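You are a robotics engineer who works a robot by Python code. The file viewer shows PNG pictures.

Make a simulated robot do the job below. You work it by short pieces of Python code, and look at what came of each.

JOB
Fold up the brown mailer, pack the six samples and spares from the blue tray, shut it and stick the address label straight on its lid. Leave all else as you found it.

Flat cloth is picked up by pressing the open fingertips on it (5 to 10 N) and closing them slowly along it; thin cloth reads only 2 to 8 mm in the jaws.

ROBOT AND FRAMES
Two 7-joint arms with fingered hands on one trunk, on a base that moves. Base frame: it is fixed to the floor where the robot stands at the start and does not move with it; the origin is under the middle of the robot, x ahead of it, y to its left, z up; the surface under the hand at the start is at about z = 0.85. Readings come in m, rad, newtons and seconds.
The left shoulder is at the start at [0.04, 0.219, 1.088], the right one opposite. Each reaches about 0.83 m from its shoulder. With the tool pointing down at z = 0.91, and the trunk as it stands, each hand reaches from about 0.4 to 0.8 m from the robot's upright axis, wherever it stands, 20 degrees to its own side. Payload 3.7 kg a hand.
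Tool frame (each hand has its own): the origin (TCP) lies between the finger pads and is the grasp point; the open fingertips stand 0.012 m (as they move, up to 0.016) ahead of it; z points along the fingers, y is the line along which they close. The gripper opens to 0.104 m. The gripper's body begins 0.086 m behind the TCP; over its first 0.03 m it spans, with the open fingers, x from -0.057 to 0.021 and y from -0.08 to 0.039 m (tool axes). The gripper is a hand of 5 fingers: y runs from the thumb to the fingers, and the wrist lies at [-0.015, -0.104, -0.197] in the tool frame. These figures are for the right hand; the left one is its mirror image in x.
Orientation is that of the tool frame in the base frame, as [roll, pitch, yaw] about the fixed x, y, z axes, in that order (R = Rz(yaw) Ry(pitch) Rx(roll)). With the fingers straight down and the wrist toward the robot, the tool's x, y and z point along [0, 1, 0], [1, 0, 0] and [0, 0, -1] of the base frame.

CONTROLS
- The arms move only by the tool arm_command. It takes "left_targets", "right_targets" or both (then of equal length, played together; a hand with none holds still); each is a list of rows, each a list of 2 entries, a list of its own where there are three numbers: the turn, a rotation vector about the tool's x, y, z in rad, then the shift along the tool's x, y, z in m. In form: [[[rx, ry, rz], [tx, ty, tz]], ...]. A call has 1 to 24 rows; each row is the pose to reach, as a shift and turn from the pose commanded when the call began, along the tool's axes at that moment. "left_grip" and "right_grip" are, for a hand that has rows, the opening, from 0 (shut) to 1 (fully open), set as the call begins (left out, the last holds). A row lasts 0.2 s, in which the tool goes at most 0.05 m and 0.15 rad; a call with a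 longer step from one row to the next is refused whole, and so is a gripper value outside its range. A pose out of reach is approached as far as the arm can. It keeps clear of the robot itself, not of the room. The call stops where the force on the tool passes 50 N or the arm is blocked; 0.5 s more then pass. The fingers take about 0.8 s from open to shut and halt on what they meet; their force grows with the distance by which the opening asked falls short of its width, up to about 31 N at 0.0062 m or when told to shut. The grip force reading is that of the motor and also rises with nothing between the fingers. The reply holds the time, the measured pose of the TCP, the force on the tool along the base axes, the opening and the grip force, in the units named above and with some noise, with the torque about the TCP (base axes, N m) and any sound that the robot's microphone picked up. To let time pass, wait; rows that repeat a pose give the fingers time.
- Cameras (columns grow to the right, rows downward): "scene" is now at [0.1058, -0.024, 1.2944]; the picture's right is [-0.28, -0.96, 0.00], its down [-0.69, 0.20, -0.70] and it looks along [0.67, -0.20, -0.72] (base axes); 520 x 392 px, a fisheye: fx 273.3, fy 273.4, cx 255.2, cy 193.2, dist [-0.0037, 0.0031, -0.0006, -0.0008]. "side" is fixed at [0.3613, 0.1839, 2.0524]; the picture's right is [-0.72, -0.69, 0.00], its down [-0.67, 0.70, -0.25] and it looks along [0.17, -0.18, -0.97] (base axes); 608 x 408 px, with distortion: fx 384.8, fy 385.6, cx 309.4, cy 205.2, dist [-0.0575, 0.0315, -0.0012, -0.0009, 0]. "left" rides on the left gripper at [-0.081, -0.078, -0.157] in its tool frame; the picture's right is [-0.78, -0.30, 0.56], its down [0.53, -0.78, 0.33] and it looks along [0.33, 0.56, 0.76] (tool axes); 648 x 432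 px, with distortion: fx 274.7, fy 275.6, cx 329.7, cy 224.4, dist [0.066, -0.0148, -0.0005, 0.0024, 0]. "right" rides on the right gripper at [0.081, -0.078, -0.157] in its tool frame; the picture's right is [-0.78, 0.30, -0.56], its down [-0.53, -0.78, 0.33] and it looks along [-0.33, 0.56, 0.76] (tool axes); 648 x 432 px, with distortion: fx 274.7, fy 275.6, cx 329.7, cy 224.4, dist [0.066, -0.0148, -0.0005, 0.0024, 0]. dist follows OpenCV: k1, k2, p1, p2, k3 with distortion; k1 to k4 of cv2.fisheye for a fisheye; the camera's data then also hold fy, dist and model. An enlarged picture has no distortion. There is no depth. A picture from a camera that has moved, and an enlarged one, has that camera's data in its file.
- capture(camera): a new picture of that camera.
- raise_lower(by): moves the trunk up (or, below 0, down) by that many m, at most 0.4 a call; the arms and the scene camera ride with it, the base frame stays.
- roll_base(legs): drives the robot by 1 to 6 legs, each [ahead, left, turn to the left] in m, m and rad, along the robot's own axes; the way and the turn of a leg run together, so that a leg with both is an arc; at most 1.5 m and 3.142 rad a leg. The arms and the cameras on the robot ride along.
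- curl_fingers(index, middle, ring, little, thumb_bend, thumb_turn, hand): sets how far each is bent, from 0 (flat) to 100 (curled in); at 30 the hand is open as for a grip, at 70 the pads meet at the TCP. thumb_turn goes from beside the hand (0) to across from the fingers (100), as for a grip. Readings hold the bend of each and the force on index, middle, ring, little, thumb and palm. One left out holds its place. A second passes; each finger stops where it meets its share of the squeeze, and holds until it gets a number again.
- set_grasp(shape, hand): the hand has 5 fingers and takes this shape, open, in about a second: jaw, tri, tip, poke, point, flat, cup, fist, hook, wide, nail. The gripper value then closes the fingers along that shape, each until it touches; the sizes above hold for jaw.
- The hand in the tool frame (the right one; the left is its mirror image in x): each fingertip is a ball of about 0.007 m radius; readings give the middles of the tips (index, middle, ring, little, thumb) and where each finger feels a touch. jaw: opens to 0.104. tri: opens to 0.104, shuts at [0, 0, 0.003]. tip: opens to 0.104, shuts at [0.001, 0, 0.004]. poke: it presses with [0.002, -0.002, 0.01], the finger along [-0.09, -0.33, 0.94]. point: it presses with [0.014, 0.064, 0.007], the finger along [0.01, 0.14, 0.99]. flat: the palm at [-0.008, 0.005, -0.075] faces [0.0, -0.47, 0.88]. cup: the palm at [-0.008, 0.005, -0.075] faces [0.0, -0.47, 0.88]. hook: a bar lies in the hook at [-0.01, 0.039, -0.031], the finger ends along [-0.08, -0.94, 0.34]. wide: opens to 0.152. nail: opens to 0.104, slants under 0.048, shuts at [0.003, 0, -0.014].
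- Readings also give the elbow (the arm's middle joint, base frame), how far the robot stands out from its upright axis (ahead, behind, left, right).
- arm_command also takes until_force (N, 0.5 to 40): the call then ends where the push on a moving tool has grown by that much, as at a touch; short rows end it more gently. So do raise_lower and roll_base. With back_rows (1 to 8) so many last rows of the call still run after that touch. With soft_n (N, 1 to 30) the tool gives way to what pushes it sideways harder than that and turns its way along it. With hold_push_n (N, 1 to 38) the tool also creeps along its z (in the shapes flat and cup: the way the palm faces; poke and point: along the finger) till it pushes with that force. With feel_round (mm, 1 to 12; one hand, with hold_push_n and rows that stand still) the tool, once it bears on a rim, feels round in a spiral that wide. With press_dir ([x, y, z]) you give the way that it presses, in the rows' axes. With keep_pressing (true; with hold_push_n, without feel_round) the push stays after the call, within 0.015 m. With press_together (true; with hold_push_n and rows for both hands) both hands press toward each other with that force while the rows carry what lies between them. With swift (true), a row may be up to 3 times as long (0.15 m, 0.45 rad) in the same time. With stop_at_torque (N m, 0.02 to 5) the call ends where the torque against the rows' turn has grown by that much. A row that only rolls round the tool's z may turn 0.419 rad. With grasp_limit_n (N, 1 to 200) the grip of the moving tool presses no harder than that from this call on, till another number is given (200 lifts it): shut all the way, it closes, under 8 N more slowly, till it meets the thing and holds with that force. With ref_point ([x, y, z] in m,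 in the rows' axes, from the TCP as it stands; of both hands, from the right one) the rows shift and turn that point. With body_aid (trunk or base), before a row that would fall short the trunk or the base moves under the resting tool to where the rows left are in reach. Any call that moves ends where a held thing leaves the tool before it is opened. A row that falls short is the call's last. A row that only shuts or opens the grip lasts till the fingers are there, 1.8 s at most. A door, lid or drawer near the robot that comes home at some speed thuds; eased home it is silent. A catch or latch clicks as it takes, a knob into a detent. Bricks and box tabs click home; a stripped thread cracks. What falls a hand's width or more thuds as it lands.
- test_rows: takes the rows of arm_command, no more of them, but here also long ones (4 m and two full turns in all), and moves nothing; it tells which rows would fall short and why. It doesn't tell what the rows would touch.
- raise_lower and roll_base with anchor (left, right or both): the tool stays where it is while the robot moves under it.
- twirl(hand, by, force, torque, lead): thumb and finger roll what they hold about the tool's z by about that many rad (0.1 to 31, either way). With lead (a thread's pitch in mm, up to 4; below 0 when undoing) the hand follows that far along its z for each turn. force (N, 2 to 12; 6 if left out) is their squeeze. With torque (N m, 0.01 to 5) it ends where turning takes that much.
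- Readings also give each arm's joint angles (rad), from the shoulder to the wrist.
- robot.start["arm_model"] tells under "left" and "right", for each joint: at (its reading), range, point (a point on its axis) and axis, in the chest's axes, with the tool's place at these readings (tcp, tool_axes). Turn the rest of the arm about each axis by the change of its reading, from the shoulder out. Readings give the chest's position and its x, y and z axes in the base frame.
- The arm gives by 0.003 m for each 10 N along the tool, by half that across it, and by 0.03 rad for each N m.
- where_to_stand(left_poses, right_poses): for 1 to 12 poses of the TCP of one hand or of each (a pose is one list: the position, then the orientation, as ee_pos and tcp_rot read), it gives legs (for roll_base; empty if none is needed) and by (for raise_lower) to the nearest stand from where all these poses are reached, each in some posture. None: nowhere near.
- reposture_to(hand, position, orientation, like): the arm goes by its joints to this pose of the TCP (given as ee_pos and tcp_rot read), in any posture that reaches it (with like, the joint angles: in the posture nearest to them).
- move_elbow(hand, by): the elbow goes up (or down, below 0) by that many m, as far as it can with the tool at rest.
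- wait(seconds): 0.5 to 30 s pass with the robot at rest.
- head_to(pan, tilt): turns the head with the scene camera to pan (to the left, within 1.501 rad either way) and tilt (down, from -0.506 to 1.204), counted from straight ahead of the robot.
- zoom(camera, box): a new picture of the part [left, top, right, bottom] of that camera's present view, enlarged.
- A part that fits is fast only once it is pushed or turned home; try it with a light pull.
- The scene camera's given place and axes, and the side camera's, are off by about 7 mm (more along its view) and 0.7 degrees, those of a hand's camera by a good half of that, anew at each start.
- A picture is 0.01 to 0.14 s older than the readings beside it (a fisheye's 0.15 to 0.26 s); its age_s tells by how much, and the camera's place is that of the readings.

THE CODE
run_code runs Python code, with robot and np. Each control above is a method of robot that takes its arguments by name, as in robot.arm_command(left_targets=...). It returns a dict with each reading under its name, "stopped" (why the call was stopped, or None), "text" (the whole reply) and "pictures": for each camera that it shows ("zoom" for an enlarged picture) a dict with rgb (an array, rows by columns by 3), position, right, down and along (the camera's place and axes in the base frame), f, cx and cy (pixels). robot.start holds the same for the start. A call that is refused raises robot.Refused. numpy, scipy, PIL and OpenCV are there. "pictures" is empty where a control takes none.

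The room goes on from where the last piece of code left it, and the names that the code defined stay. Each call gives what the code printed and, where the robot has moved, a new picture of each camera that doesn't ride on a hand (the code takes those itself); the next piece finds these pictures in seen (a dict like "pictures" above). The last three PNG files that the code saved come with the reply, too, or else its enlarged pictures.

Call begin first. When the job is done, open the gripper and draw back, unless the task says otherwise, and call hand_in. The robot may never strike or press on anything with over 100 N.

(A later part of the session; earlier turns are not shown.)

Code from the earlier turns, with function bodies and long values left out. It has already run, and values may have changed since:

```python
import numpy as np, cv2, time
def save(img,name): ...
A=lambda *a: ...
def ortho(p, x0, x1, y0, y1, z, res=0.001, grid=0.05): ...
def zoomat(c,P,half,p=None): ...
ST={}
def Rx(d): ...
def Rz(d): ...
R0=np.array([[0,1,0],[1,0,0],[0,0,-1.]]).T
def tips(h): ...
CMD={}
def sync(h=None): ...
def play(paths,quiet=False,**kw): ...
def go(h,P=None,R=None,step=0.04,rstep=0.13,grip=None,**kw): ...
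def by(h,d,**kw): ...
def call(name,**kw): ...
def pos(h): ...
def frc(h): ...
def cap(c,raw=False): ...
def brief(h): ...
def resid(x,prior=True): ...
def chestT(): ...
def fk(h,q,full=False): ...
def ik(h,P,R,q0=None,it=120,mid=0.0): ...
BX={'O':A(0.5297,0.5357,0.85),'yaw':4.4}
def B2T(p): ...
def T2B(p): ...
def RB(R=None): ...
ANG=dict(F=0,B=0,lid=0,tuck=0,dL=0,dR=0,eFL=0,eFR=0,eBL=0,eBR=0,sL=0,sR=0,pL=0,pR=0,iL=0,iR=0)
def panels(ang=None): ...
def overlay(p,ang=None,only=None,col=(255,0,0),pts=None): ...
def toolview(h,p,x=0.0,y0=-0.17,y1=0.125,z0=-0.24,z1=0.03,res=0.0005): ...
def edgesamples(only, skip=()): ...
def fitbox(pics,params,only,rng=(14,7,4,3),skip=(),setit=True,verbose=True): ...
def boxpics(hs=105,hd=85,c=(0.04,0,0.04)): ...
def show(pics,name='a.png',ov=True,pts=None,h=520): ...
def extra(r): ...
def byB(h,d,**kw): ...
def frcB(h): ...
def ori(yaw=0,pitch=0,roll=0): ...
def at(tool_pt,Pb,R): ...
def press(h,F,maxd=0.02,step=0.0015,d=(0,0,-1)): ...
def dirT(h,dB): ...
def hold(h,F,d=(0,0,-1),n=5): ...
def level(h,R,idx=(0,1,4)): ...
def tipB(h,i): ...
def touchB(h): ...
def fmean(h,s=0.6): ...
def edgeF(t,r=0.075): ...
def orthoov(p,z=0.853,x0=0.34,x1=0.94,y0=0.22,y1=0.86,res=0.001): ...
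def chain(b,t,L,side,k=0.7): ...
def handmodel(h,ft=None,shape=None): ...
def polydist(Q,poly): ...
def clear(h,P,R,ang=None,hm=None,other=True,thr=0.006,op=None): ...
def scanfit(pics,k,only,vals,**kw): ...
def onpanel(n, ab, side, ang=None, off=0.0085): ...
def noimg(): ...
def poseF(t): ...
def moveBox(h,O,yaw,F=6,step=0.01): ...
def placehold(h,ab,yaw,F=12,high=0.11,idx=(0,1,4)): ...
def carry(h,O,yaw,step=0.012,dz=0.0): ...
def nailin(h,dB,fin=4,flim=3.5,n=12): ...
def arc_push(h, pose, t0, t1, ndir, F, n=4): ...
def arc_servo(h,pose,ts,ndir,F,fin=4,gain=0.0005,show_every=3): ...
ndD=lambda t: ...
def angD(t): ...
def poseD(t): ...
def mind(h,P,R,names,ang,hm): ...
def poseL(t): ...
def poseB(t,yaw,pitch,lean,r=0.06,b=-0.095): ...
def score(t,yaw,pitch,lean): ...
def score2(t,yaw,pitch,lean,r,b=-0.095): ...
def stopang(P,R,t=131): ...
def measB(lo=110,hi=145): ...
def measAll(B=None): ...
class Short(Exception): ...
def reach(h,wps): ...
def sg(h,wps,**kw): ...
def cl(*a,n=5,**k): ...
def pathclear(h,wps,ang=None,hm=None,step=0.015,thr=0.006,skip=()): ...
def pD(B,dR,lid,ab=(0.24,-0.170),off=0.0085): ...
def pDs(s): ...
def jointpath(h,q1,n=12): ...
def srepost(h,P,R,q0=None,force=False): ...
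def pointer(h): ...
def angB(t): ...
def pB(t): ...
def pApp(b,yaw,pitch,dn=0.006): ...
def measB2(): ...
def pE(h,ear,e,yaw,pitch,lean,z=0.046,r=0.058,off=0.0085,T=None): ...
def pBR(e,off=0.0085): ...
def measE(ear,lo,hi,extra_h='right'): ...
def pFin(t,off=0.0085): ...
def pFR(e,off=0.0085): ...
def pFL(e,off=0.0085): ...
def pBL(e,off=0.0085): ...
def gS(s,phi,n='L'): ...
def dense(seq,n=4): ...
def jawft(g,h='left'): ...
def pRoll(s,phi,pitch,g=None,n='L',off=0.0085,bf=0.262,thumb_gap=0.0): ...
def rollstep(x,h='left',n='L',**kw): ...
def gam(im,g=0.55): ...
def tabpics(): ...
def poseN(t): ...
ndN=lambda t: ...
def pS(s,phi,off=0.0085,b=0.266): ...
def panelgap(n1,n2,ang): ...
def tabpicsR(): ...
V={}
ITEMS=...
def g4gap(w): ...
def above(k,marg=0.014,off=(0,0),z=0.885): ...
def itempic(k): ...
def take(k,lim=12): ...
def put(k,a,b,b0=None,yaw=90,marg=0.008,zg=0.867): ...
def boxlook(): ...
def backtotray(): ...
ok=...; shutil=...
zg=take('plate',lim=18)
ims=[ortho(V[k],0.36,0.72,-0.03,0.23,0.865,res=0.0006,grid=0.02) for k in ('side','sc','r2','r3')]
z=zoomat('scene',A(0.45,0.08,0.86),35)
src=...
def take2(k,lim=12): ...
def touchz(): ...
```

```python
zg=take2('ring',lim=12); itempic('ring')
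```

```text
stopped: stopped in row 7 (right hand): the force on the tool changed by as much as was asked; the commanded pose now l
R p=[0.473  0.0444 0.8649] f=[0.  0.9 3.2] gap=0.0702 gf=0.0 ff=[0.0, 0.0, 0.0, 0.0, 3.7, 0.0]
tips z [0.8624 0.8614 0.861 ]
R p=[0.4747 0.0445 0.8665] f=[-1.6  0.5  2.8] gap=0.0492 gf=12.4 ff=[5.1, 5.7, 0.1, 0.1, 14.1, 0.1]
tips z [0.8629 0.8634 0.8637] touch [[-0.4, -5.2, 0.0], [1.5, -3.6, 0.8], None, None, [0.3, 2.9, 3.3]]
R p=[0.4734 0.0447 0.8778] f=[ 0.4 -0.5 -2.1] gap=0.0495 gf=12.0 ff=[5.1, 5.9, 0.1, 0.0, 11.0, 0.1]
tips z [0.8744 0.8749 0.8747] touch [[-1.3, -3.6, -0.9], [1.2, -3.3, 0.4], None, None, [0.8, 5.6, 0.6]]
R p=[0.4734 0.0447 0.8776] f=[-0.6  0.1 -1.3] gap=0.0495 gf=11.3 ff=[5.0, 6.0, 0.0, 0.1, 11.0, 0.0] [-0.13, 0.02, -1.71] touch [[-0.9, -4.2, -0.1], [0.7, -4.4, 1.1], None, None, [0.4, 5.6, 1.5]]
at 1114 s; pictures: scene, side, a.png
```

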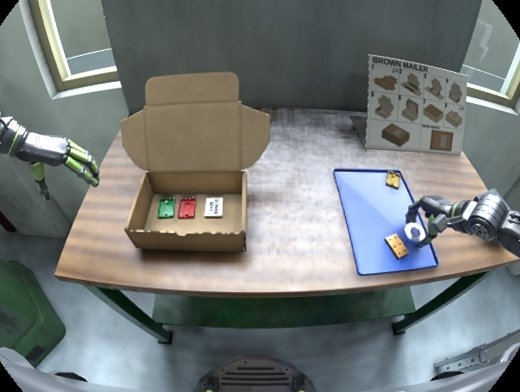

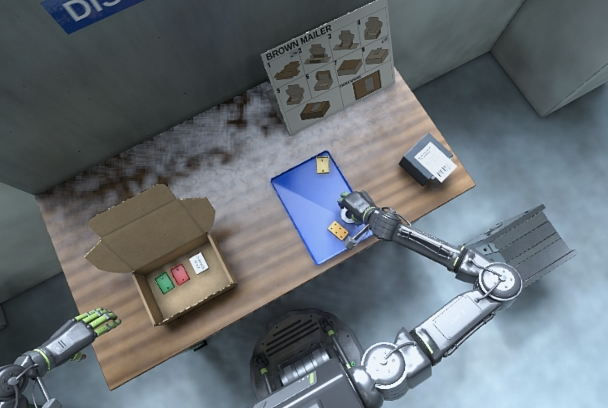

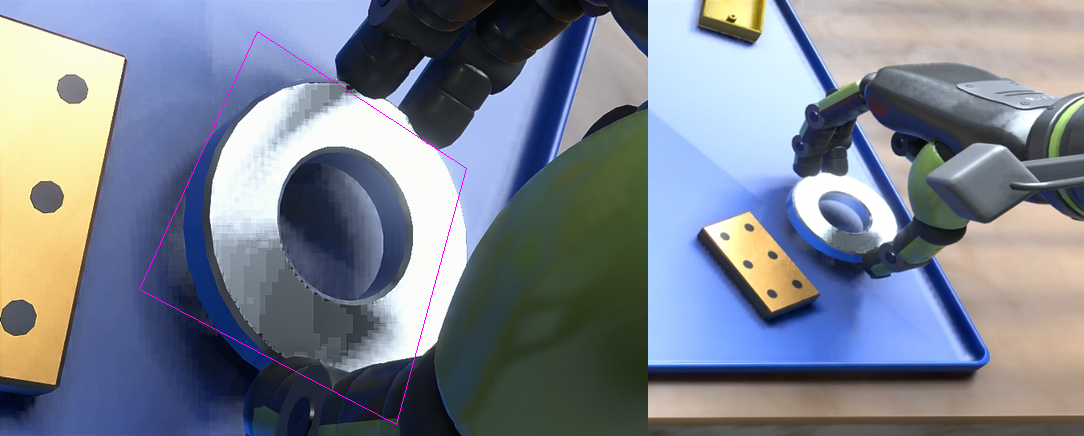

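```python
src='''
def regrip(k,lim=12,marg=0.0,F=5):
    c,yw,w=ITEMS[k]
    r=by('right',[0,0,-0.016],step=0.003,until_force=2.5,quiet=True); sync('right')
    play({'right':[CMD['right']]*4},right_grip=g4gap(w+marg))
    lowclose(lim,F)
def lowclose(lim=12,F=5):
    for i in range(8):
        by('right',[0,0,-0.0012],quiet=True)
        if frc('right')[2]>F: break
    print('tips z',tips('right')[[0,1,4],2],brief('right'))
    play({'right':[CMD['right']]*6},right_grip=0.0,grasp_limit_n=lim)
    print('tips z',tips('right')[[0,1,4],2],'touch',touchz())
    by('right',[0,0,0.014],step=0.004)
    print('tips z',tips('right')[[0,1,4],2],'touch',touchz())
    call('wait',seconds=2.0); print(brief('right'),ST.get('right_mean force'),'touch',touchz())
'''
open('/workdir/lib11.py','a').write(src); exec(src)
regrip('ring',12,marg=0.001)
p=zoomat('right',tips('right')[4],60); q=zoomat('scene',pos('right'),25); show([p,q],ov=False,h=430)
```

```text
stopped: stopped in row 6 (right hand): the force on the tool changed by as much as was asked; the commanded pose now l
R p=[0.4741 0.0434 0.867 ] f=[-0.4  0.1 -0.2] gap=0.0604 gf=0.1 ff=[0.1, 0.0, 0.1, 0.0, 0.3, 0.0]
tips z [0.8621 0.8624 0.8614] R p=[0.4734 0.0437 0.8654] f=[-0.8 -0.4  6.2] gap=0.0599 gf=0.1 ff=[0.0, 0.1, 0.0, 0.1, 5.8, 0.1]
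R p=[0.4726 0.0445 0.866 ] f=[-1.7  0.2  6.2] gap=0.0485 gf=11.9 ff=[5.1, 5.0, 0.0, 0.0, 16.9, 0.0]
tips z [0.8627 0.8623 0.8627] touch [[-0.5, -3.7, 0.5], [1.7, -6.2, -0.4], None, None, [1.0, 2.3, 2.9]]
R p=[0.4744 0.0438 0.8772] f=[ 0.4  0.5 -1.9] gap=0.0483 gf=12.1 ff=[6.0, 5.6, 0.0, 0.0, 11.8, 0.0]
tips z [0.8741 0.8737 0.8733] touch [[0.5, -4.8, 0.1], [0.6, -5.1, 0.2], None, None, [0.4, 4.9, -1.0]]
R p=[0.4744 0.0439 0.8769] f=[-0.4 -0.5 -2.3] gap=0.0483 gf=11.9 ff=[6.0, 5.6, 0.0, 0.0, 11.7, 0.0] [-0.14, -0.11, -1.59] touch [[0.4, -4.7, 0.2], [1.9, -5.9, -0.3], None, None, [0.2, 5.3, 0.4]]
at 1127 s; pictures: scene, side, a.png
```

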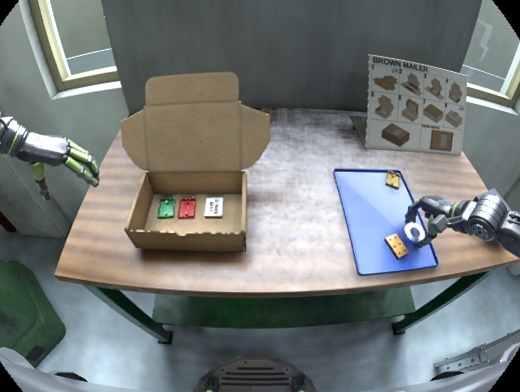

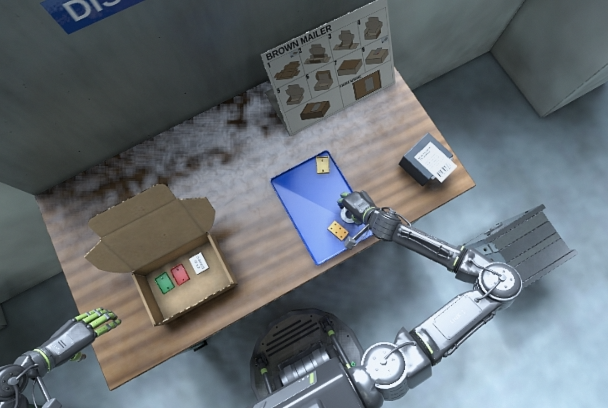

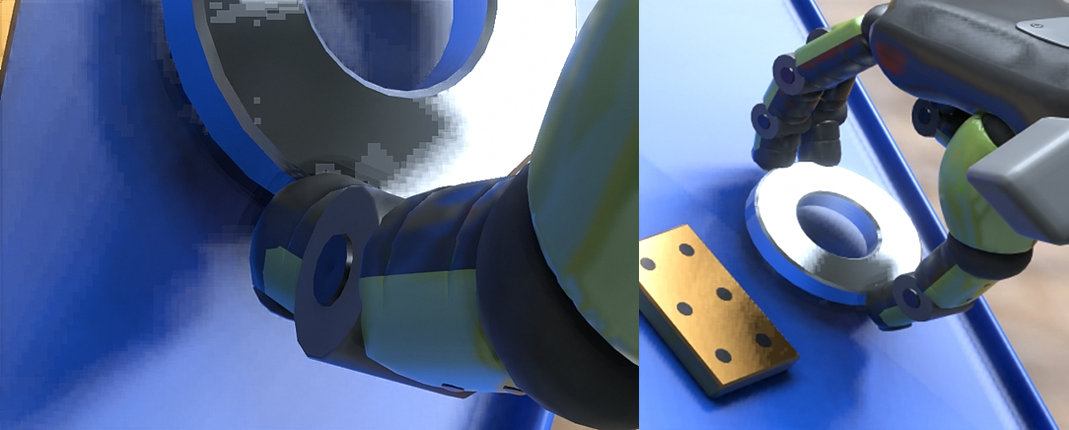

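```python
src='''
def carrylow(z=0.889):
    P,R=CMD['right']; yaw0=np.degrees(np.arctan2(R[1,1],R[0,1])); R9=Rz(90+BX['yaw']-yaw0)@R
    sg('right',[(A(P[0],P[1],z),R)],step=0.006,quiet=True)
    sg('right',[(A(0.54,0.12,z),R9)],step=0.015,rstep=0.09); print(touchz())
    sg('right',[(A(0.50,0.34,z),R9)],step=0.02); print(touchz())
    return R9
def put2(k,a,b,b0=None,marg=0.006,zg=0.866):
    c,yw,w=ITEMS[k]; P,R=CMD['right']; b0=b if b0 is None else b0
    wp=[(A(P[0],P[1],0.947),R),(B2T([a,b0,0.097]),R),(B2T([a,b0,0.06]),R)]
    sg('right',wp,step=0.018,quiet=True)
    d=B2T([a,b0,0.06])-pos('right'); by('right',d,quiet=True)
    r=by('right',[0,0,zg+0.003-pos('right')[2]],step=0.006,until_force=4)
    if r['stopped']: return False
    if b0!=b:
        r=byB('right',[0,b-b0,0],step=0.004,until_force=5)
    r=by('right',[0,0,-0.008],step=0.002,until_force=3.0)
    sync('right')
    play({'right':[CMD['right']]*4},right_grip=g4gap(w+marg))
    print(T2B(pos('right')))
    by('right',[0,0,0.02],step=0.007,quiet=True)
    sg('right',[(B2T([a,b*0.8,0.085]),R),(B2T([min(a,0.015),b*0.5,0.125]),ori(90))],step=0.025,quiet=True)
    return True
'''
open('/workdir/lib11.py','a').write(src); exec(src)
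R9=carrylow()
print(cl('right',B2T([-0.028,0.041,0.016]),R9,thr=0.01))
```

```text
R p=[0.541  0.1196 0.8892] f=[ 0.1  1.2 -1.1] gap=0.0488 gf=11.5 ff=[6.7, 5.1, 0.0, 0.0, 11.9, 0.0]
[[0.6, -5.6, 0.0], [1.3, -5.5, 0.1], None, None, [1.2, 4.2, -0.5]]
R p=[0.5003 0.3415 0.8882] f=[-0.1  0.7 -0.9] gap=0.0482 gf=12.6 ff=[5.9, 5.4, 0.1, 0.0, 11.6, 0.1]
[[-1.3, -5.4, 0.1], [0.9, -4.4, -0.6], None, None, [0.9, 4.2, -0.3]]
{'thumb|floor': 1.6, 'index|floor': 2.7, 'middle|floor': 2.9, 'thumb|table': 4.6, 'index|table': 5.7}
at 1137 s; pictures: scene, side
```

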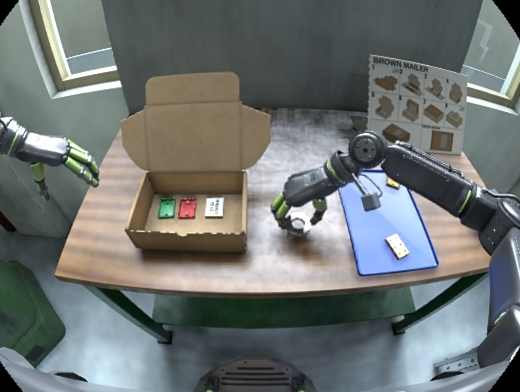

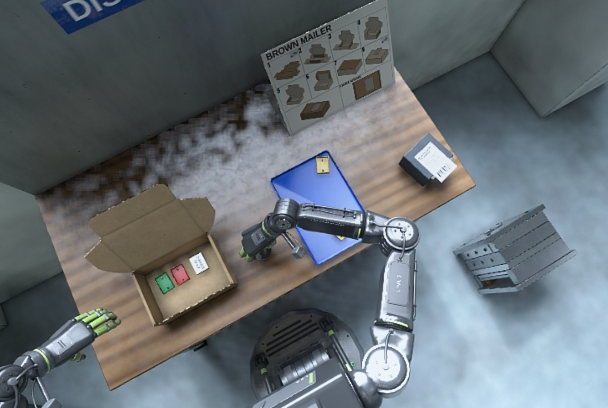

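```python
ok=put2('ring',-0.028,0.042); print(ok); boxlook(); shutil.copy('a.png','b.png')
if ok:
    backtotray(); above('plate',marg=0.010)
```

```text
R p=[0.4983 0.6181 0.8703] f=[ 0.9  0.2 -1.1] gap=0.0483 gf=12.1 ff=[7.0, 5.4, 0.1, 0.1, 12.3, 0.0]
  stopped: stopped in row 4 (right hand): the force on the tool changed by as much as was asked; the commanded pose now l
R p=[0.4979 0.6198 0.8658] f=[ 0.6  0.5 -0.4] gap=0.0484 gf=12.3 ff=[7.0, 5.2, 0.0, 0.1, 12.2, 0.0]
R p=[0.4979 0.6197 0.8656] f=[-0.2  0.7  0.3] gap=0.0649 gf=0.0 ff=[0.1, 0.1, 0.0, 0.0, 0.3, 0.0]
[-0.0285  0.0421  0.0156]
True
R p=[0.4454 0.1016 0.8838] f=[ 0.7  0.3 -0.3] gap=0.0466 gf=0.1 ff=[0.0, 0.1, 0.1, 0.0, 0.0, 0.1]
[0.444  0.1002 0.886 ] [0.4427 0.1016 0.885 ] 0.0466
at 1160 s; pictures: scene, side, b.png, a.png
```

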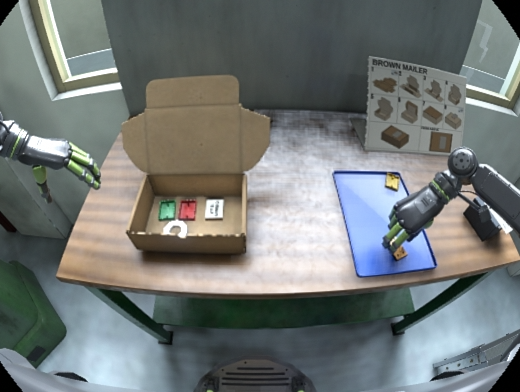

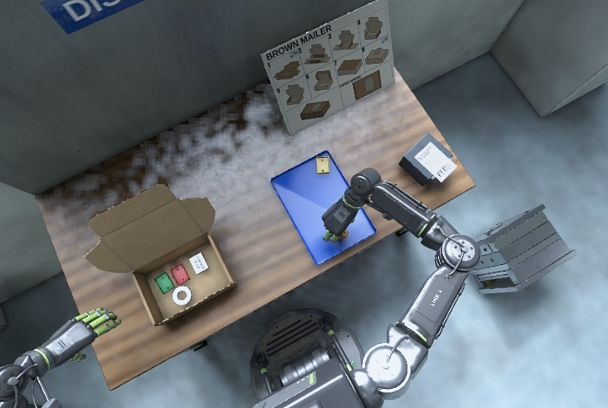

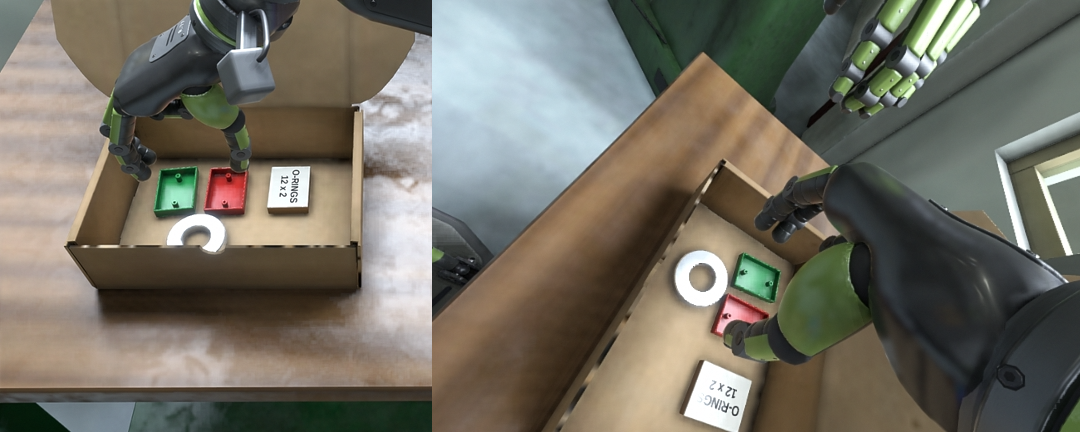

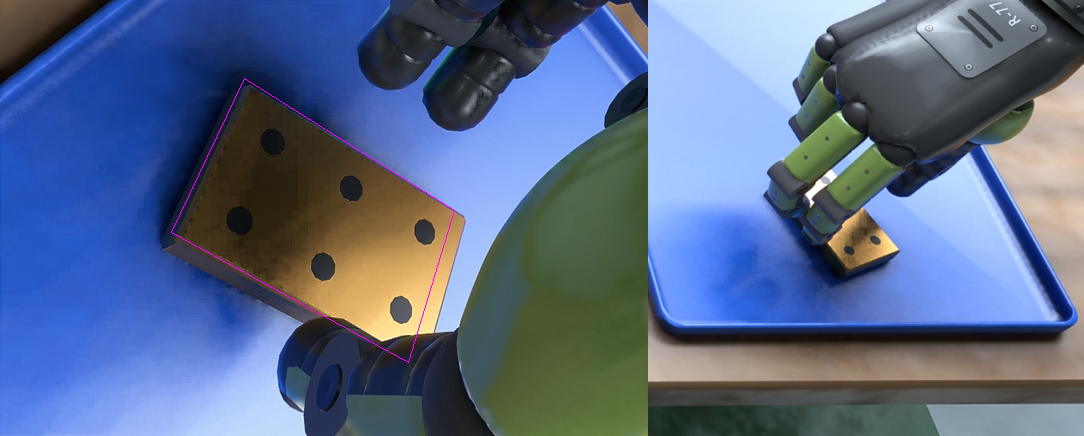

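```python
src='''
def take3(k,lim=12,dx=0.0,dy=0.0):
    sync('right'); P,R=CMD['right']
    t=A(ST['right_fingertips'])@R.T; dz=t[4,2]-(t[0,2]+t[1,2])/2; L=np.linalg.norm(t[4]-(t[0]+t[1])/2)
    R2=R@Rx(np.degrees((dz+0.0003)/L)); t2=A(ST['right_fingertips'])@R2.T
    if abs(t2[4,2]-(t2[0,2]+t2[1,2])/2)>abs(dz): R2=R@Rx(-np.degrees((dz+0.0003)/L))
    go('right',P+R@A(dx,dy,0),R2,quiet=True)
    r=by('right',[0,0,0.860-pos('right')[2]],step=0.004,until_force=3.0,quiet=True); sync('right')
    if pos('right')[2]>0.869: print('early touch',brief('right')); return
    lowclose(lim,4)
'''
open('/workdir/lib11.py','a').write(src); exec(src)
take3('plate',12,dx=-0.0005,dy=0.0)
p=zoomat('right',pos('right'),80); q=zoomat('scene',pos('right'),25); show([p,q],ov=False,h=430)
```

```text
stopped: stopped in row 7 (right hand): the force on the tool changed by as much as was asked; the commanded pose now l
tips z [0.863  0.8626 0.863 ] R p=[0.4442 0.1    0.8663] f=[0.1 0.7 5.7] gap=0.0466 gf=0.1 ff=[0.0, 0.1, 0.0, 0.0, 5.3, 0.0]
R p=[0.4436 0.0991 0.8666] f=[ 1.1 -2.2  5.4] gap=0.0295 gf=11.5 ff=[4.9, 5.7, 0.0, 0.1, 17.1, 0.0]
tips z [0.8634 0.8631 0.8632] touch [[-0.3, -4.6, 0.2], [1.3, -5.0, 0.5], None, None, [1.2, 2.0, 3.6]]
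R p=[0.4446 0.1011 0.878 ] f=[ 0.5  1.2 -1.1] gap=0.0292 gf=12.3 ff=[5.4, 6.2, 0.0, 0.0, 11.4, 0.1]
tips z [0.8749 0.8747 0.8743] touch [[0.4, -5.3, -0.3], [1.6, -4.6, 0.7], None, None, [0.7, 4.7, -0.1]]
R p=[0.4444 0.1009 0.8777] f=[-0.3  0.3 -0.9] gap=0.0292 gf=11.8 ff=[5.4, 6.0, 0.0, 0.0, 11.6, 0.0] [0.02, -0.17, -1.71] touch [[0.0, -4.4, -0.8], [1.3, -4.6, -0.1], None, None, [0.3, 5.0, 0.6]]
at 1172 s; pictures: scene, side, a.png
```

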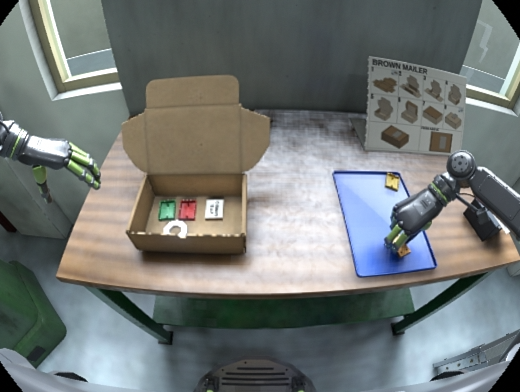

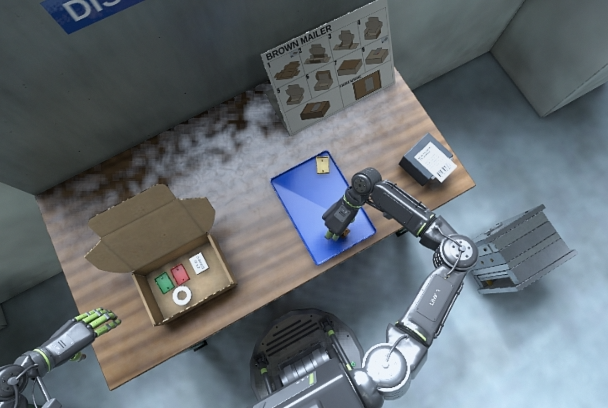

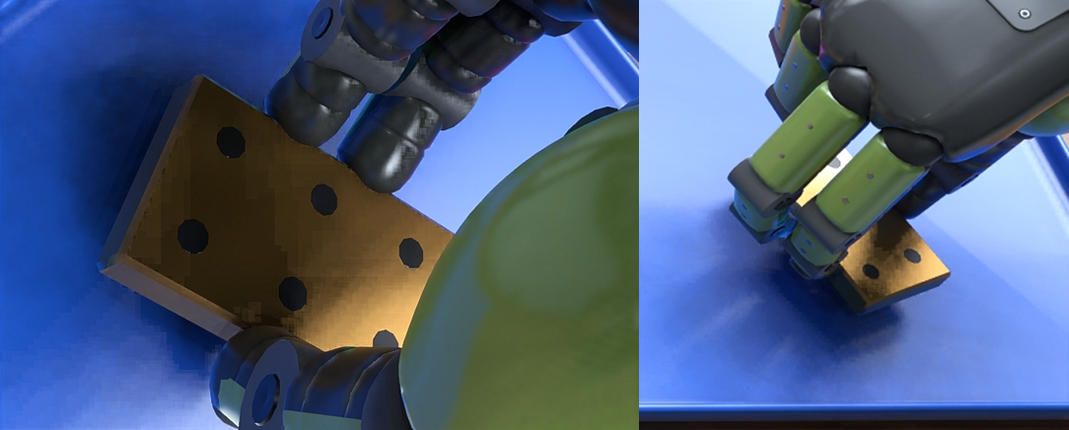

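```python
R9=carrylow(0.888)
call('wait',seconds=1.5); print(brief('right'),touchz())
p=zoomat('right',pos('right'),80); q=zoomat('scene',pos('right'),25); show([p,q],ov=False,h=430)
```

```text
R p=[0.5394 0.1207 0.8878] f=[-0.2  1.  -1. ] gap=0.0283 gf=11.9 ff=[5.5, 5.8, 0.0, 0.1, 11.3, 0.1]
[[0.1, -5.0, 0.4], [-0.8, -5.0, -0.8], None, None, [-0.8, 5.2, -0.1]]
R p=[0.4984 0.3406 0.8867] f=[-0.6 -0.4 -3.2] gap=0.0290 gf=11.9 ff=[5.6, 6.3, 0.0, 0.0, 11.8, 0.0]
[[-0.4, -3.9, 0.0], [-0.3, -4.2, 0.5], None, None, [-0.7, 5.6, -0.4]]
R p=[0.4984 0.3405 0.8867] f=[ 0.8 -0.3 -1.8] gap=0.0290 gf=11.9 ff=[5.6, 6.3, 0.1, 0.0, 11.8, 0.0] [[0.7, -4.9, -0.5], [0.3, -3.9, -0.4], None, None, [-1.3, 5.0, 0.4]]
at 1182 s; pictures: scene, side, a.png
```

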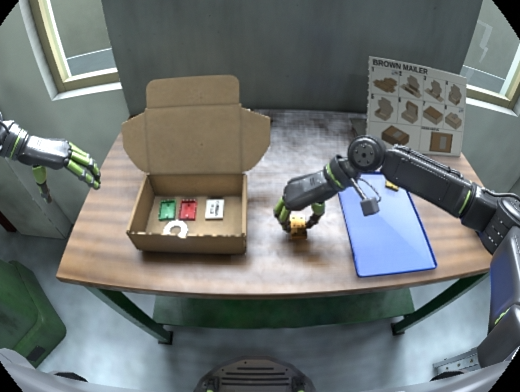

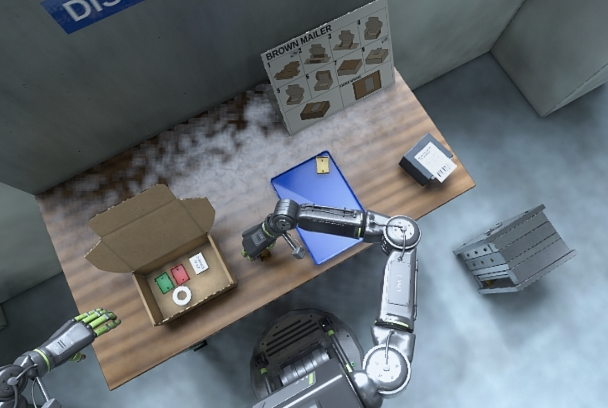

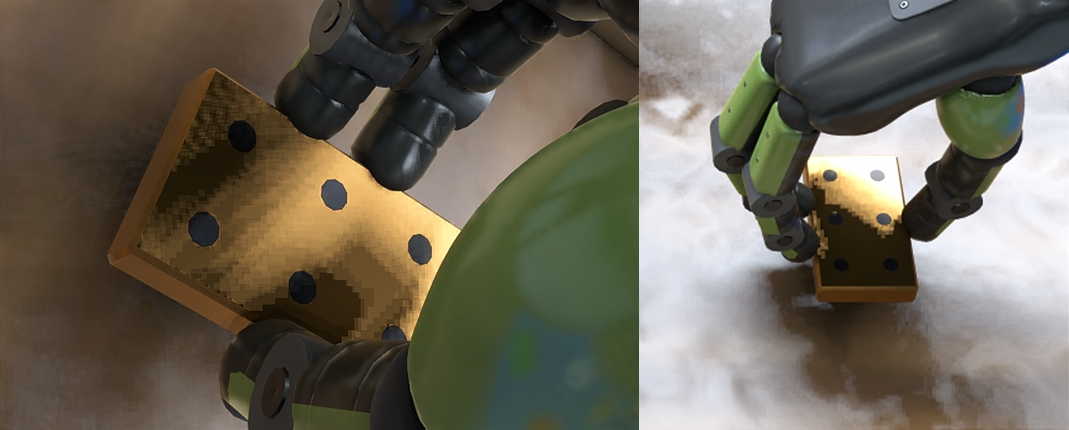

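```python
ok=put2('plate',-0.028,0.000,b0=-0.028,zg=0.865,marg=0.004); print(ok); boxlook(); shutil.copy('a.png','b.png')
if ok:
    backtotray(); above('yellow',marg=0.011,off=(0.003,0.001))
```

```text
R p=[0.4999 0.5495 0.8655] f=[ 0.5 -0.4 -2.5] gap=0.0294 gf=12.3 ff=[6.3, 5.6, 0.0, 0.0, 11.8, 0.0]
R p=[0.4993 0.5781 0.8669] f=[ 0.4 -1.1 -0.4] gap=0.0295 gf=12.0 ff=[5.9, 8.5, 0.0, 0.0, 12.6, 0.0]
  stopped: stopped in row 3 (right hand): the force on the tool changed by as much as was asked; the commanded pose now l
R p=[0.4998 0.5777 0.8662] f=[ 0.4 -0.2 -0.6] gap=0.0296 gf=11.5 ff=[5.6, 6.9, 0.0, 0.0, 12.2, 0.0]
R p=[0.4997 0.5784 0.8644] f=[-0.2 -0.1  0. ] gap=0.0422 gf=0.1 ff=[0.5, 0.0, 0.0, 0.0, 0.0, 0.1]
[-0.0273  0.0007  0.0144]
True
R p=[0.653  0.0415 0.8835] f=[-0.3 -0.6  0.6] gap=0.0505 gf=0.0 ff=[0.0, 0.0, 0.0, 0.0, 0.1, 0.0]
[0.6525 0.041  0.8852] [0.6538 0.0405 0.885 ] 0.0505
at 1206 s; pictures: scene, side, b.png, a.png
```

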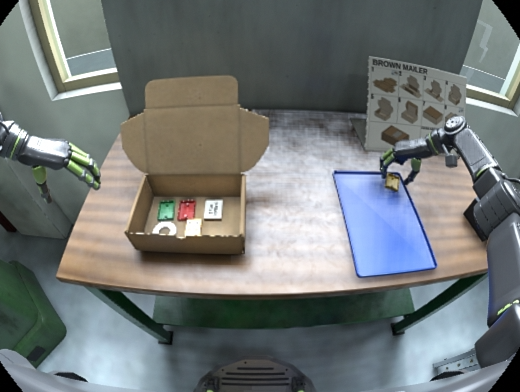

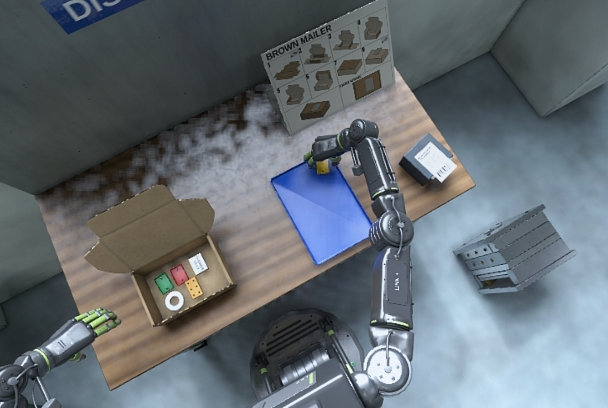

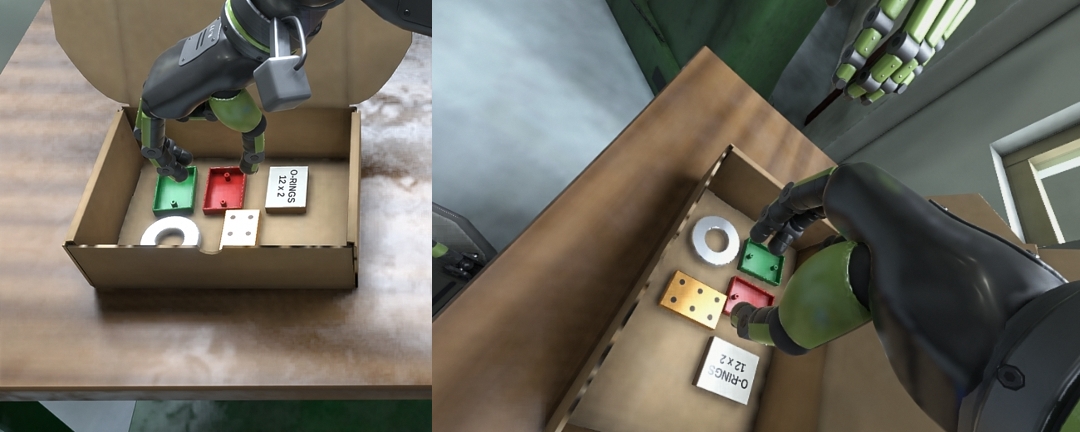

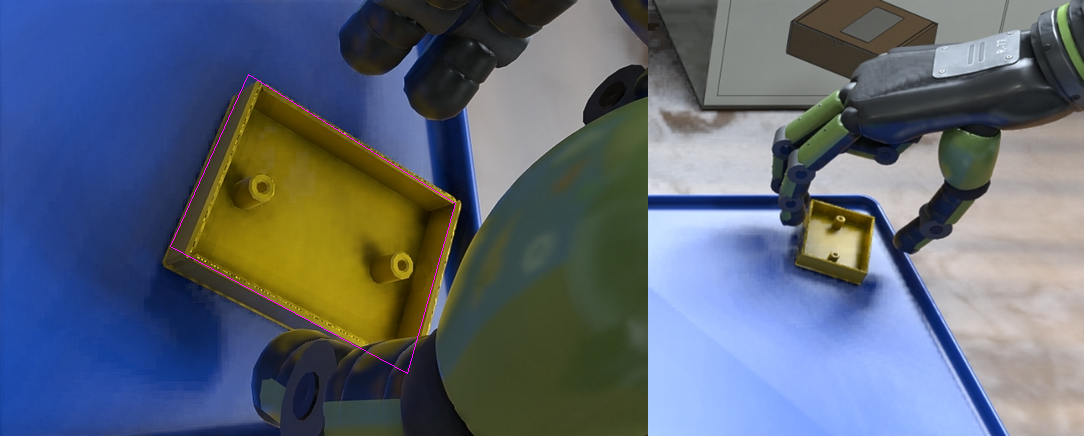

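```python
print(tips('right')[[0,1,4]])
sync('right'); go('right',CMD['right'][0]+CMD['right'][1]@A(0.001,0.0015,0),quiet=True)
r=by('right',[0,0,0.860-pos('right')[2]],step=0.003,until_force=2.5); sync('right')
if pos('right')[2]<0.8675:
    by('right',[0,0,0.0005],quiet=True)
    play({'right':[CMD['right']]*5},right_grip=0.0,grasp_limit_n=10)
    print(tips('right')[[0,1,4],2],touchz())
    by('right',[0,0,0.02],step=0.005); print(touchz())
itempic('yellow')
```

```text
[[0.6594 0.075  0.8814]
 [0.6755 0.0669 0.8819]
 [0.6371 0.011  0.8816]]
  stopped: stopped in row 9 (right hand): the force on the tool changed by as much as was asked; the commanded pose now l
R p=[0.6527 0.041  0.866 ] f=[0.2 0.1 1.4] gap=0.0506 gf=0.0 ff=[0.0, 0.6, 0.1, 0.1, 0.3, 0.0]
R p=[0.6511 0.0413 0.8664] f=[-0.  -0.3  0.8] gap=0.0349 gf=9.9 ff=[5.7, 4.1, 0.1, 0.1, 9.0, 0.0]
[0.8628 0.8623 0.8634] [[-0.5, -2.9, 1.4], [-0.9, -5.4, -0.3], None, None, [0.0, 5.2, 0.4]]
R p=[0.6518 0.0426 0.8858] f=[-0.8  0.9 -0.5] gap=0.0349 gf=10.1 ff=[5.4, 4.2, 0.1, 0.0, 9.5, 0.0]
[[-1.0, -4.0, 1.0], [-0.3, -5.4, 0.1], None, None, [-0.9, 4.8, 0.4]]
at 1215 s; pictures: scene, side, a.png
```

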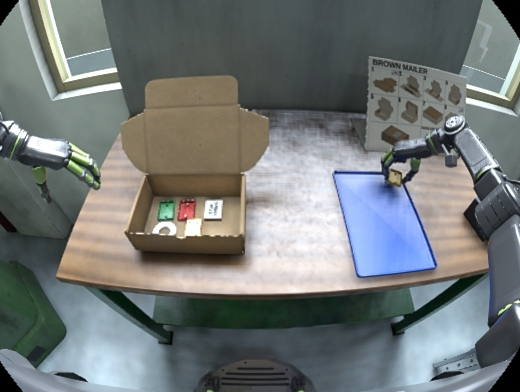

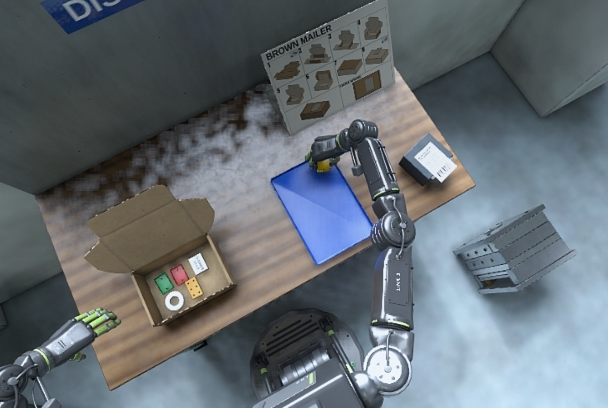

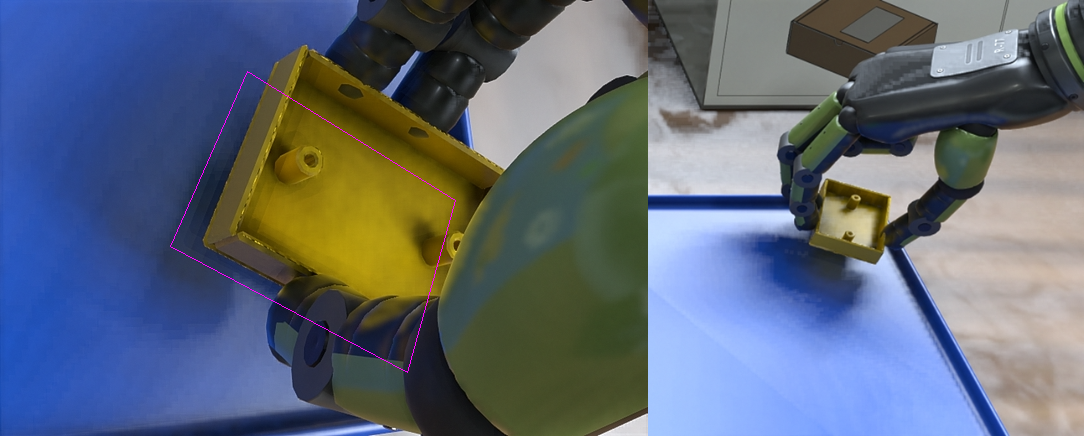

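```python
R9=carrylow(0.888)
s=zoomat('side',B2T([0,0,0.02]),70); c=zoomat('scene',B2T([0,0,0.02]),100)
ims=[ortho(s,0.42,0.64,0.43,0.73,0.865,res=0.0005,grid=0.02),ortho(s,0.42,0.64,0.43,0.73,0.9265,res=0.0005,grid=0.02),ortho(c,0.42,0.64,0.43,0.73,0.9265,res=0.0005,grid=0.02)]
save(np.hstack(ims),'a.png')
p=zoomat('right',pos('right'),80); q=zoomat('scene',pos('right'),25); show([p,q],'b.png',ov=False,h=430)
```

```text
R p=[0.5401 0.1216 0.8873] f=[0.6 0.5 1.3] gap=0.0326 gf=9.8 ff=[4.3, 4.8, 0.1, 0.0, 9.1, 0.0]
[[-0.3, -3.7, 0.9], [-0.1, -5.1, -0.3], None, None, [1.8, 4.7, 0.2]]
R p=[0.497  0.3409 0.8867] f=[ 0.6 -0.1 -0.7] gap=0.0333 gf=10.1 ff=[4.6, 4.9, 0.0, 0.0, 9.5, 0.1]
[[0.4, -3.8, 0.5], [0.8, -5.8, -0.9], None, None, [-0.4, 4.3, 0.2]]
at 1225 s; pictures: scene, side, a.png, b.png
```

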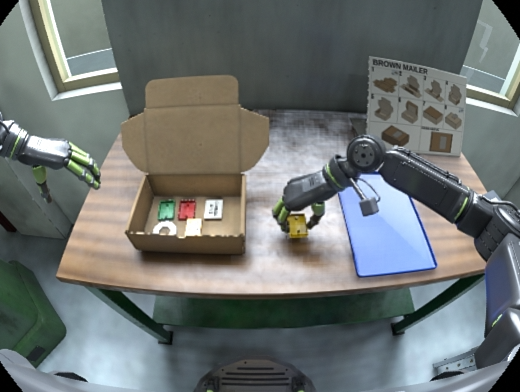

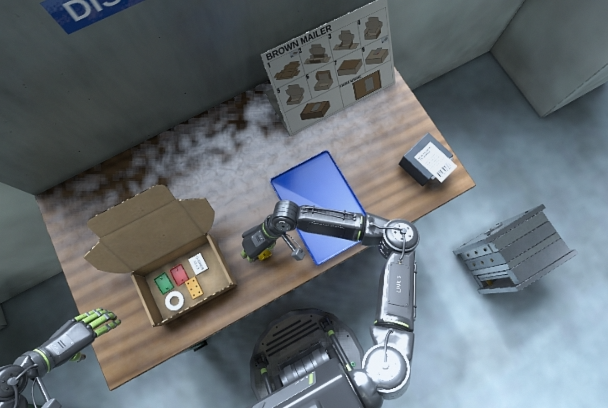

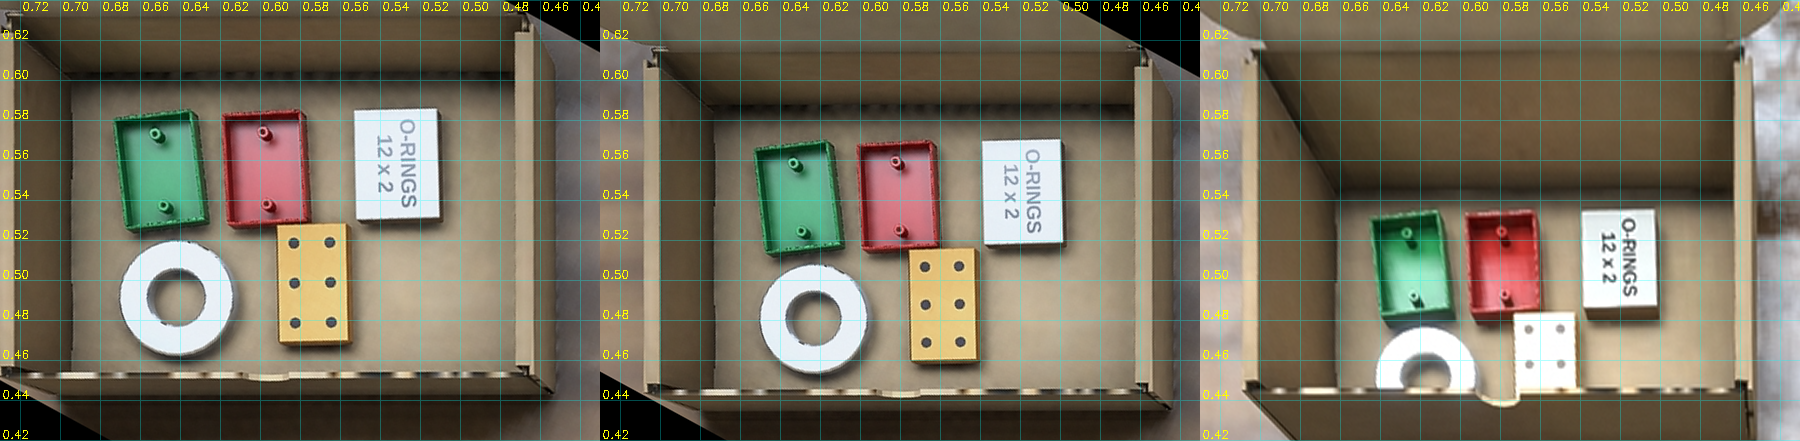

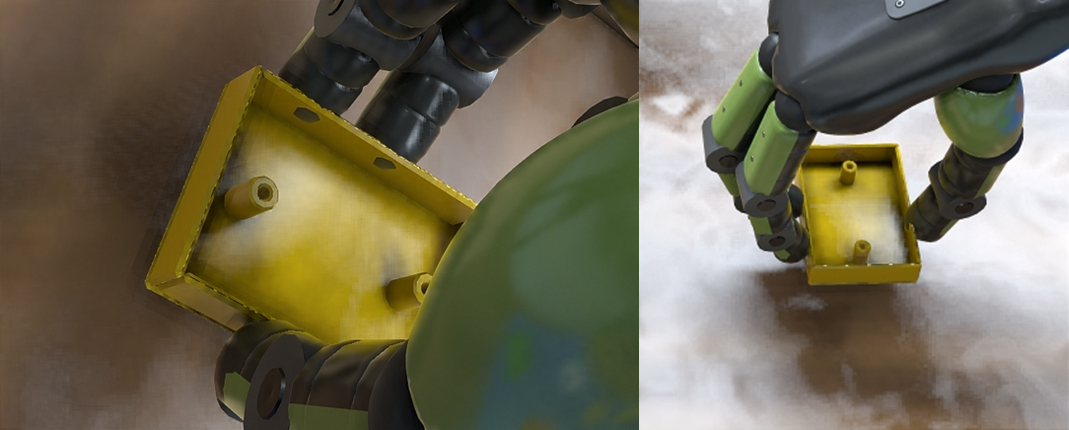

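```python
BX['O']=A(0.527,0.581,0.85); BX['yaw']=0.1; ANG.update(B=85.4,F=89)
for rl in (0,-8,-12,8,12):
    R=Rz(BX['yaw'])@Rx(rl)@Rz(90)@R0
    print(rl,(R@A(0,0,-1)).round(2),cl('right',B2T([-0.033,-0.066,0.021]),R,thr=0.01))
```

```text
0 [0. 0. 1.] {'thumbP|iR': -6.6, 'thumbP|pR': -5.0, 'thumbP|eFR': -1.6, 'thumbM|iR': -0.1, 'thumbP|sR': 0.4}
-8 [-0.    0.14  0.99] {'thumbP|iR': 0.5, 'thumbP|pR': 0.7, 'middle|floor': 4.3, 'index|floor': 4.4, 'thumbP|eFR': 5.8}
-12 [-0.    0.21  0.98] {'middle|floor': 2.7, 'index|floor': 2.9, 'thumbP|pR': 4.4, 'thumbP|iR': 4.4, 'middle|table': 5.7}
8 [ 0.   -0.14  0.99] {'thumbP|iR': -12.9, 'thumbP|pR': -11.3, 'thumbP|eFR': -7.9, 'thumbM|iR': -6.4, 'thumbP|sR': -5.9}
12 [ 0.   -0.21  0.98] {'thumbP|iR': -15.7, 'thumbP|pR': -14.9, 'thumbP|eFR': -10.7, 'thumbM|iR': -9.2, 'thumbP|sR': -8.7}
at 1225 s; pictures: none, as the robot has not moved
```

```python
R=Rz(BX['yaw'])@Rx(-12)@Rz(90)@R0; P=CMD['right'][0]
wp=[(A(P[0],P[1],0.955),R),(B2T([-0.033,-0.046,0.103]),R),(B2T([-0.033,-0.058,0.055]),R)]
print(pathclear('right',wp))
sg('right',wp,step=0.018)
d=B2T([-0.033,-0.058,0.055])-pos('right'); by('right',d,quiet=True)
r=go('right',CMD['right'][0]+A(0,-0.008,-0.030),step=0.005,until_force=2.5)
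if not r['stopped']:
    r=by('right',[0,0,-0.010],step=0.002,until_force=2.0)
sync('right'); print(T2B(pos('right')),T2B(tips('right'))[[0,1,4]])
p=zoomat('right',pos('right'),110); q=zoomat('scene',pos('right'),45); show([p,q],'b.png',ov=False,h=430)
```

```text
{}
R p=[0.4927 0.5247 0.9038] f=[-0.8 -1.1  0.4] gap=0.0342 gf=9.8 ff=[4.9, 4.9, 0.0, 0.0, 9.7, 0.0]
R p=[0.4945 0.5129 0.876 ] f=[-0.3  0.6  0.4] gap=0.0342 gf=9.8 ff=[4.9, 5.0, 0.0, 0.1, 9.7, 0.0]
  stopped: stopped in row 5 (right hand): the force on the tool changed by as much as was asked; the commanded pose now l
R p=[0.4939 0.5134 0.8695] f=[0.  0.2 0.9] gap=0.0338 gf=10.3 ff=[5.8, 4.4, 0.1, 0.0, 9.5, 0.1]
[-0.0333 -0.0675  0.0195] [[-0.0422 -0.0468  0.0114]
 [-0.0247 -0.0462  0.0112]
 [-0.0329 -0.0938  0.0219]]
at 1236 s; pictures: scene, side, b.png
```

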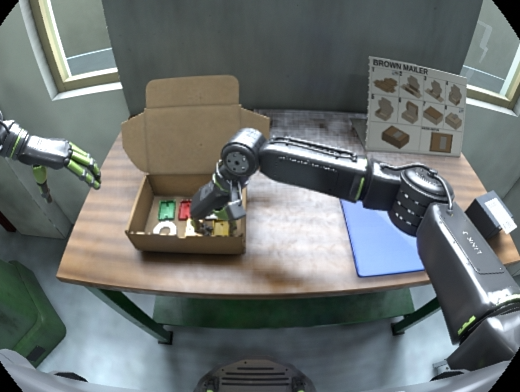

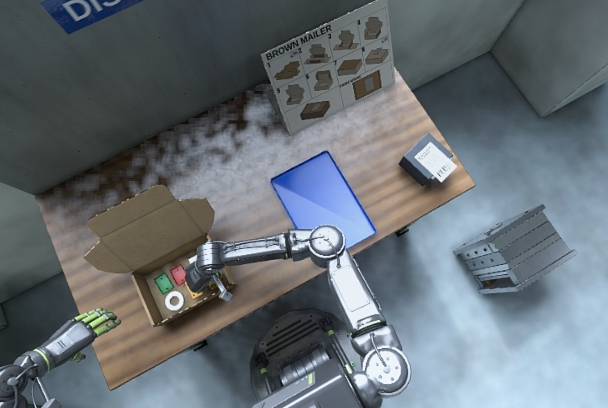

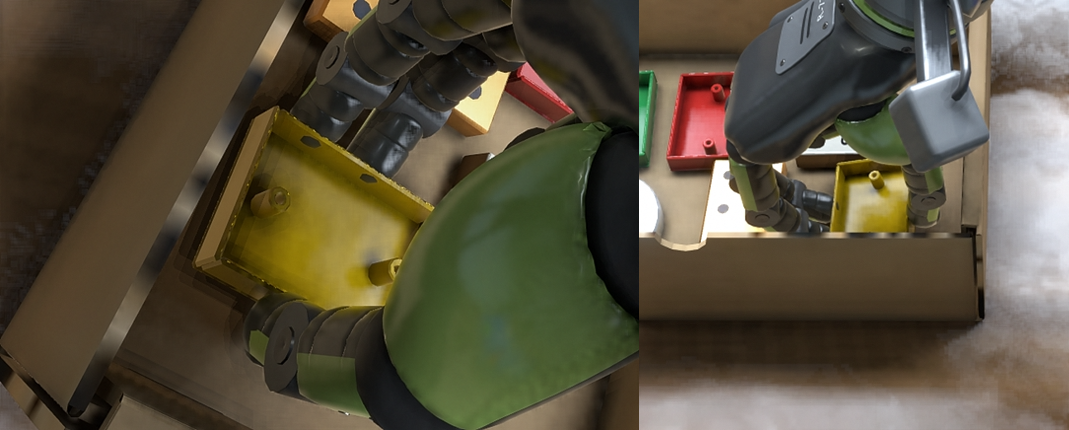

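```python
by('right',[0,0.005,0.001],quiet=True)
play({'right':[CMD['right']]*4},right_grip=g4gap(0.0396+0.005))
by('right',[0,0.002,0.02],step=0.006,quiet=True)
sg('right',[(B2T([-0.033,-0.046,0.103]),R),(A(0.48,0.30,1.02),ori(70))],step=0.025,grasp_limit_n=200)
s=zoomat('side',B2T([0,0,0.02]),70); c=zoomat('scene',B2T([0,0,0.02]),100)
save(np.hstack([ortho(s,0.42,0.64,0.43,0.73,0.865,res=0.0005,grid=0.02),cv2.resize(c['rgb'],(440,440))]),'a.png')
```

```text
R p=[0.4936 0.519  0.8701] f=[0.3 0.2 1.2] gap=0.0474 gf=0.1 ff=[0.0, 2.0, 0.1, 0.1, 0.0, 0.0]
R p=[0.4786 0.2992 1.0212] f=[-0.  -0.6 -0.2] gap=0.0467 gf=0.1 ff=[0.0, 0.1, 0.1, 0.0, 0.0, 0.0]
Traceback (most recent call last):
  File "code151", line 6, in <module>
    save(np.hstack([ortho(s,0.42,0.64,0.43,0.73,0.865,res=0.0005,grid=0.02),cv2.resize(c['rgb'],(440,440))]),'a.png')
         ~~~~~~~~~^^^^^^^^^^^^^^^^^^^^^^^^^^^^^^^^^^^^^^^^^^^^^^^^^^^^^^^^^^^^^^^^^^^^^^^^^^^^^^^^^^^^^^^^^^
ValueError: all the input array dimensions except for the concatenation axis must match exactly, but along dimension 0, the array at index 0 has size 441 and the array at index 1 has size 440
at 1245 s; pictures: scene, side, 1915_zoom.png, 1917_zoom.png
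```

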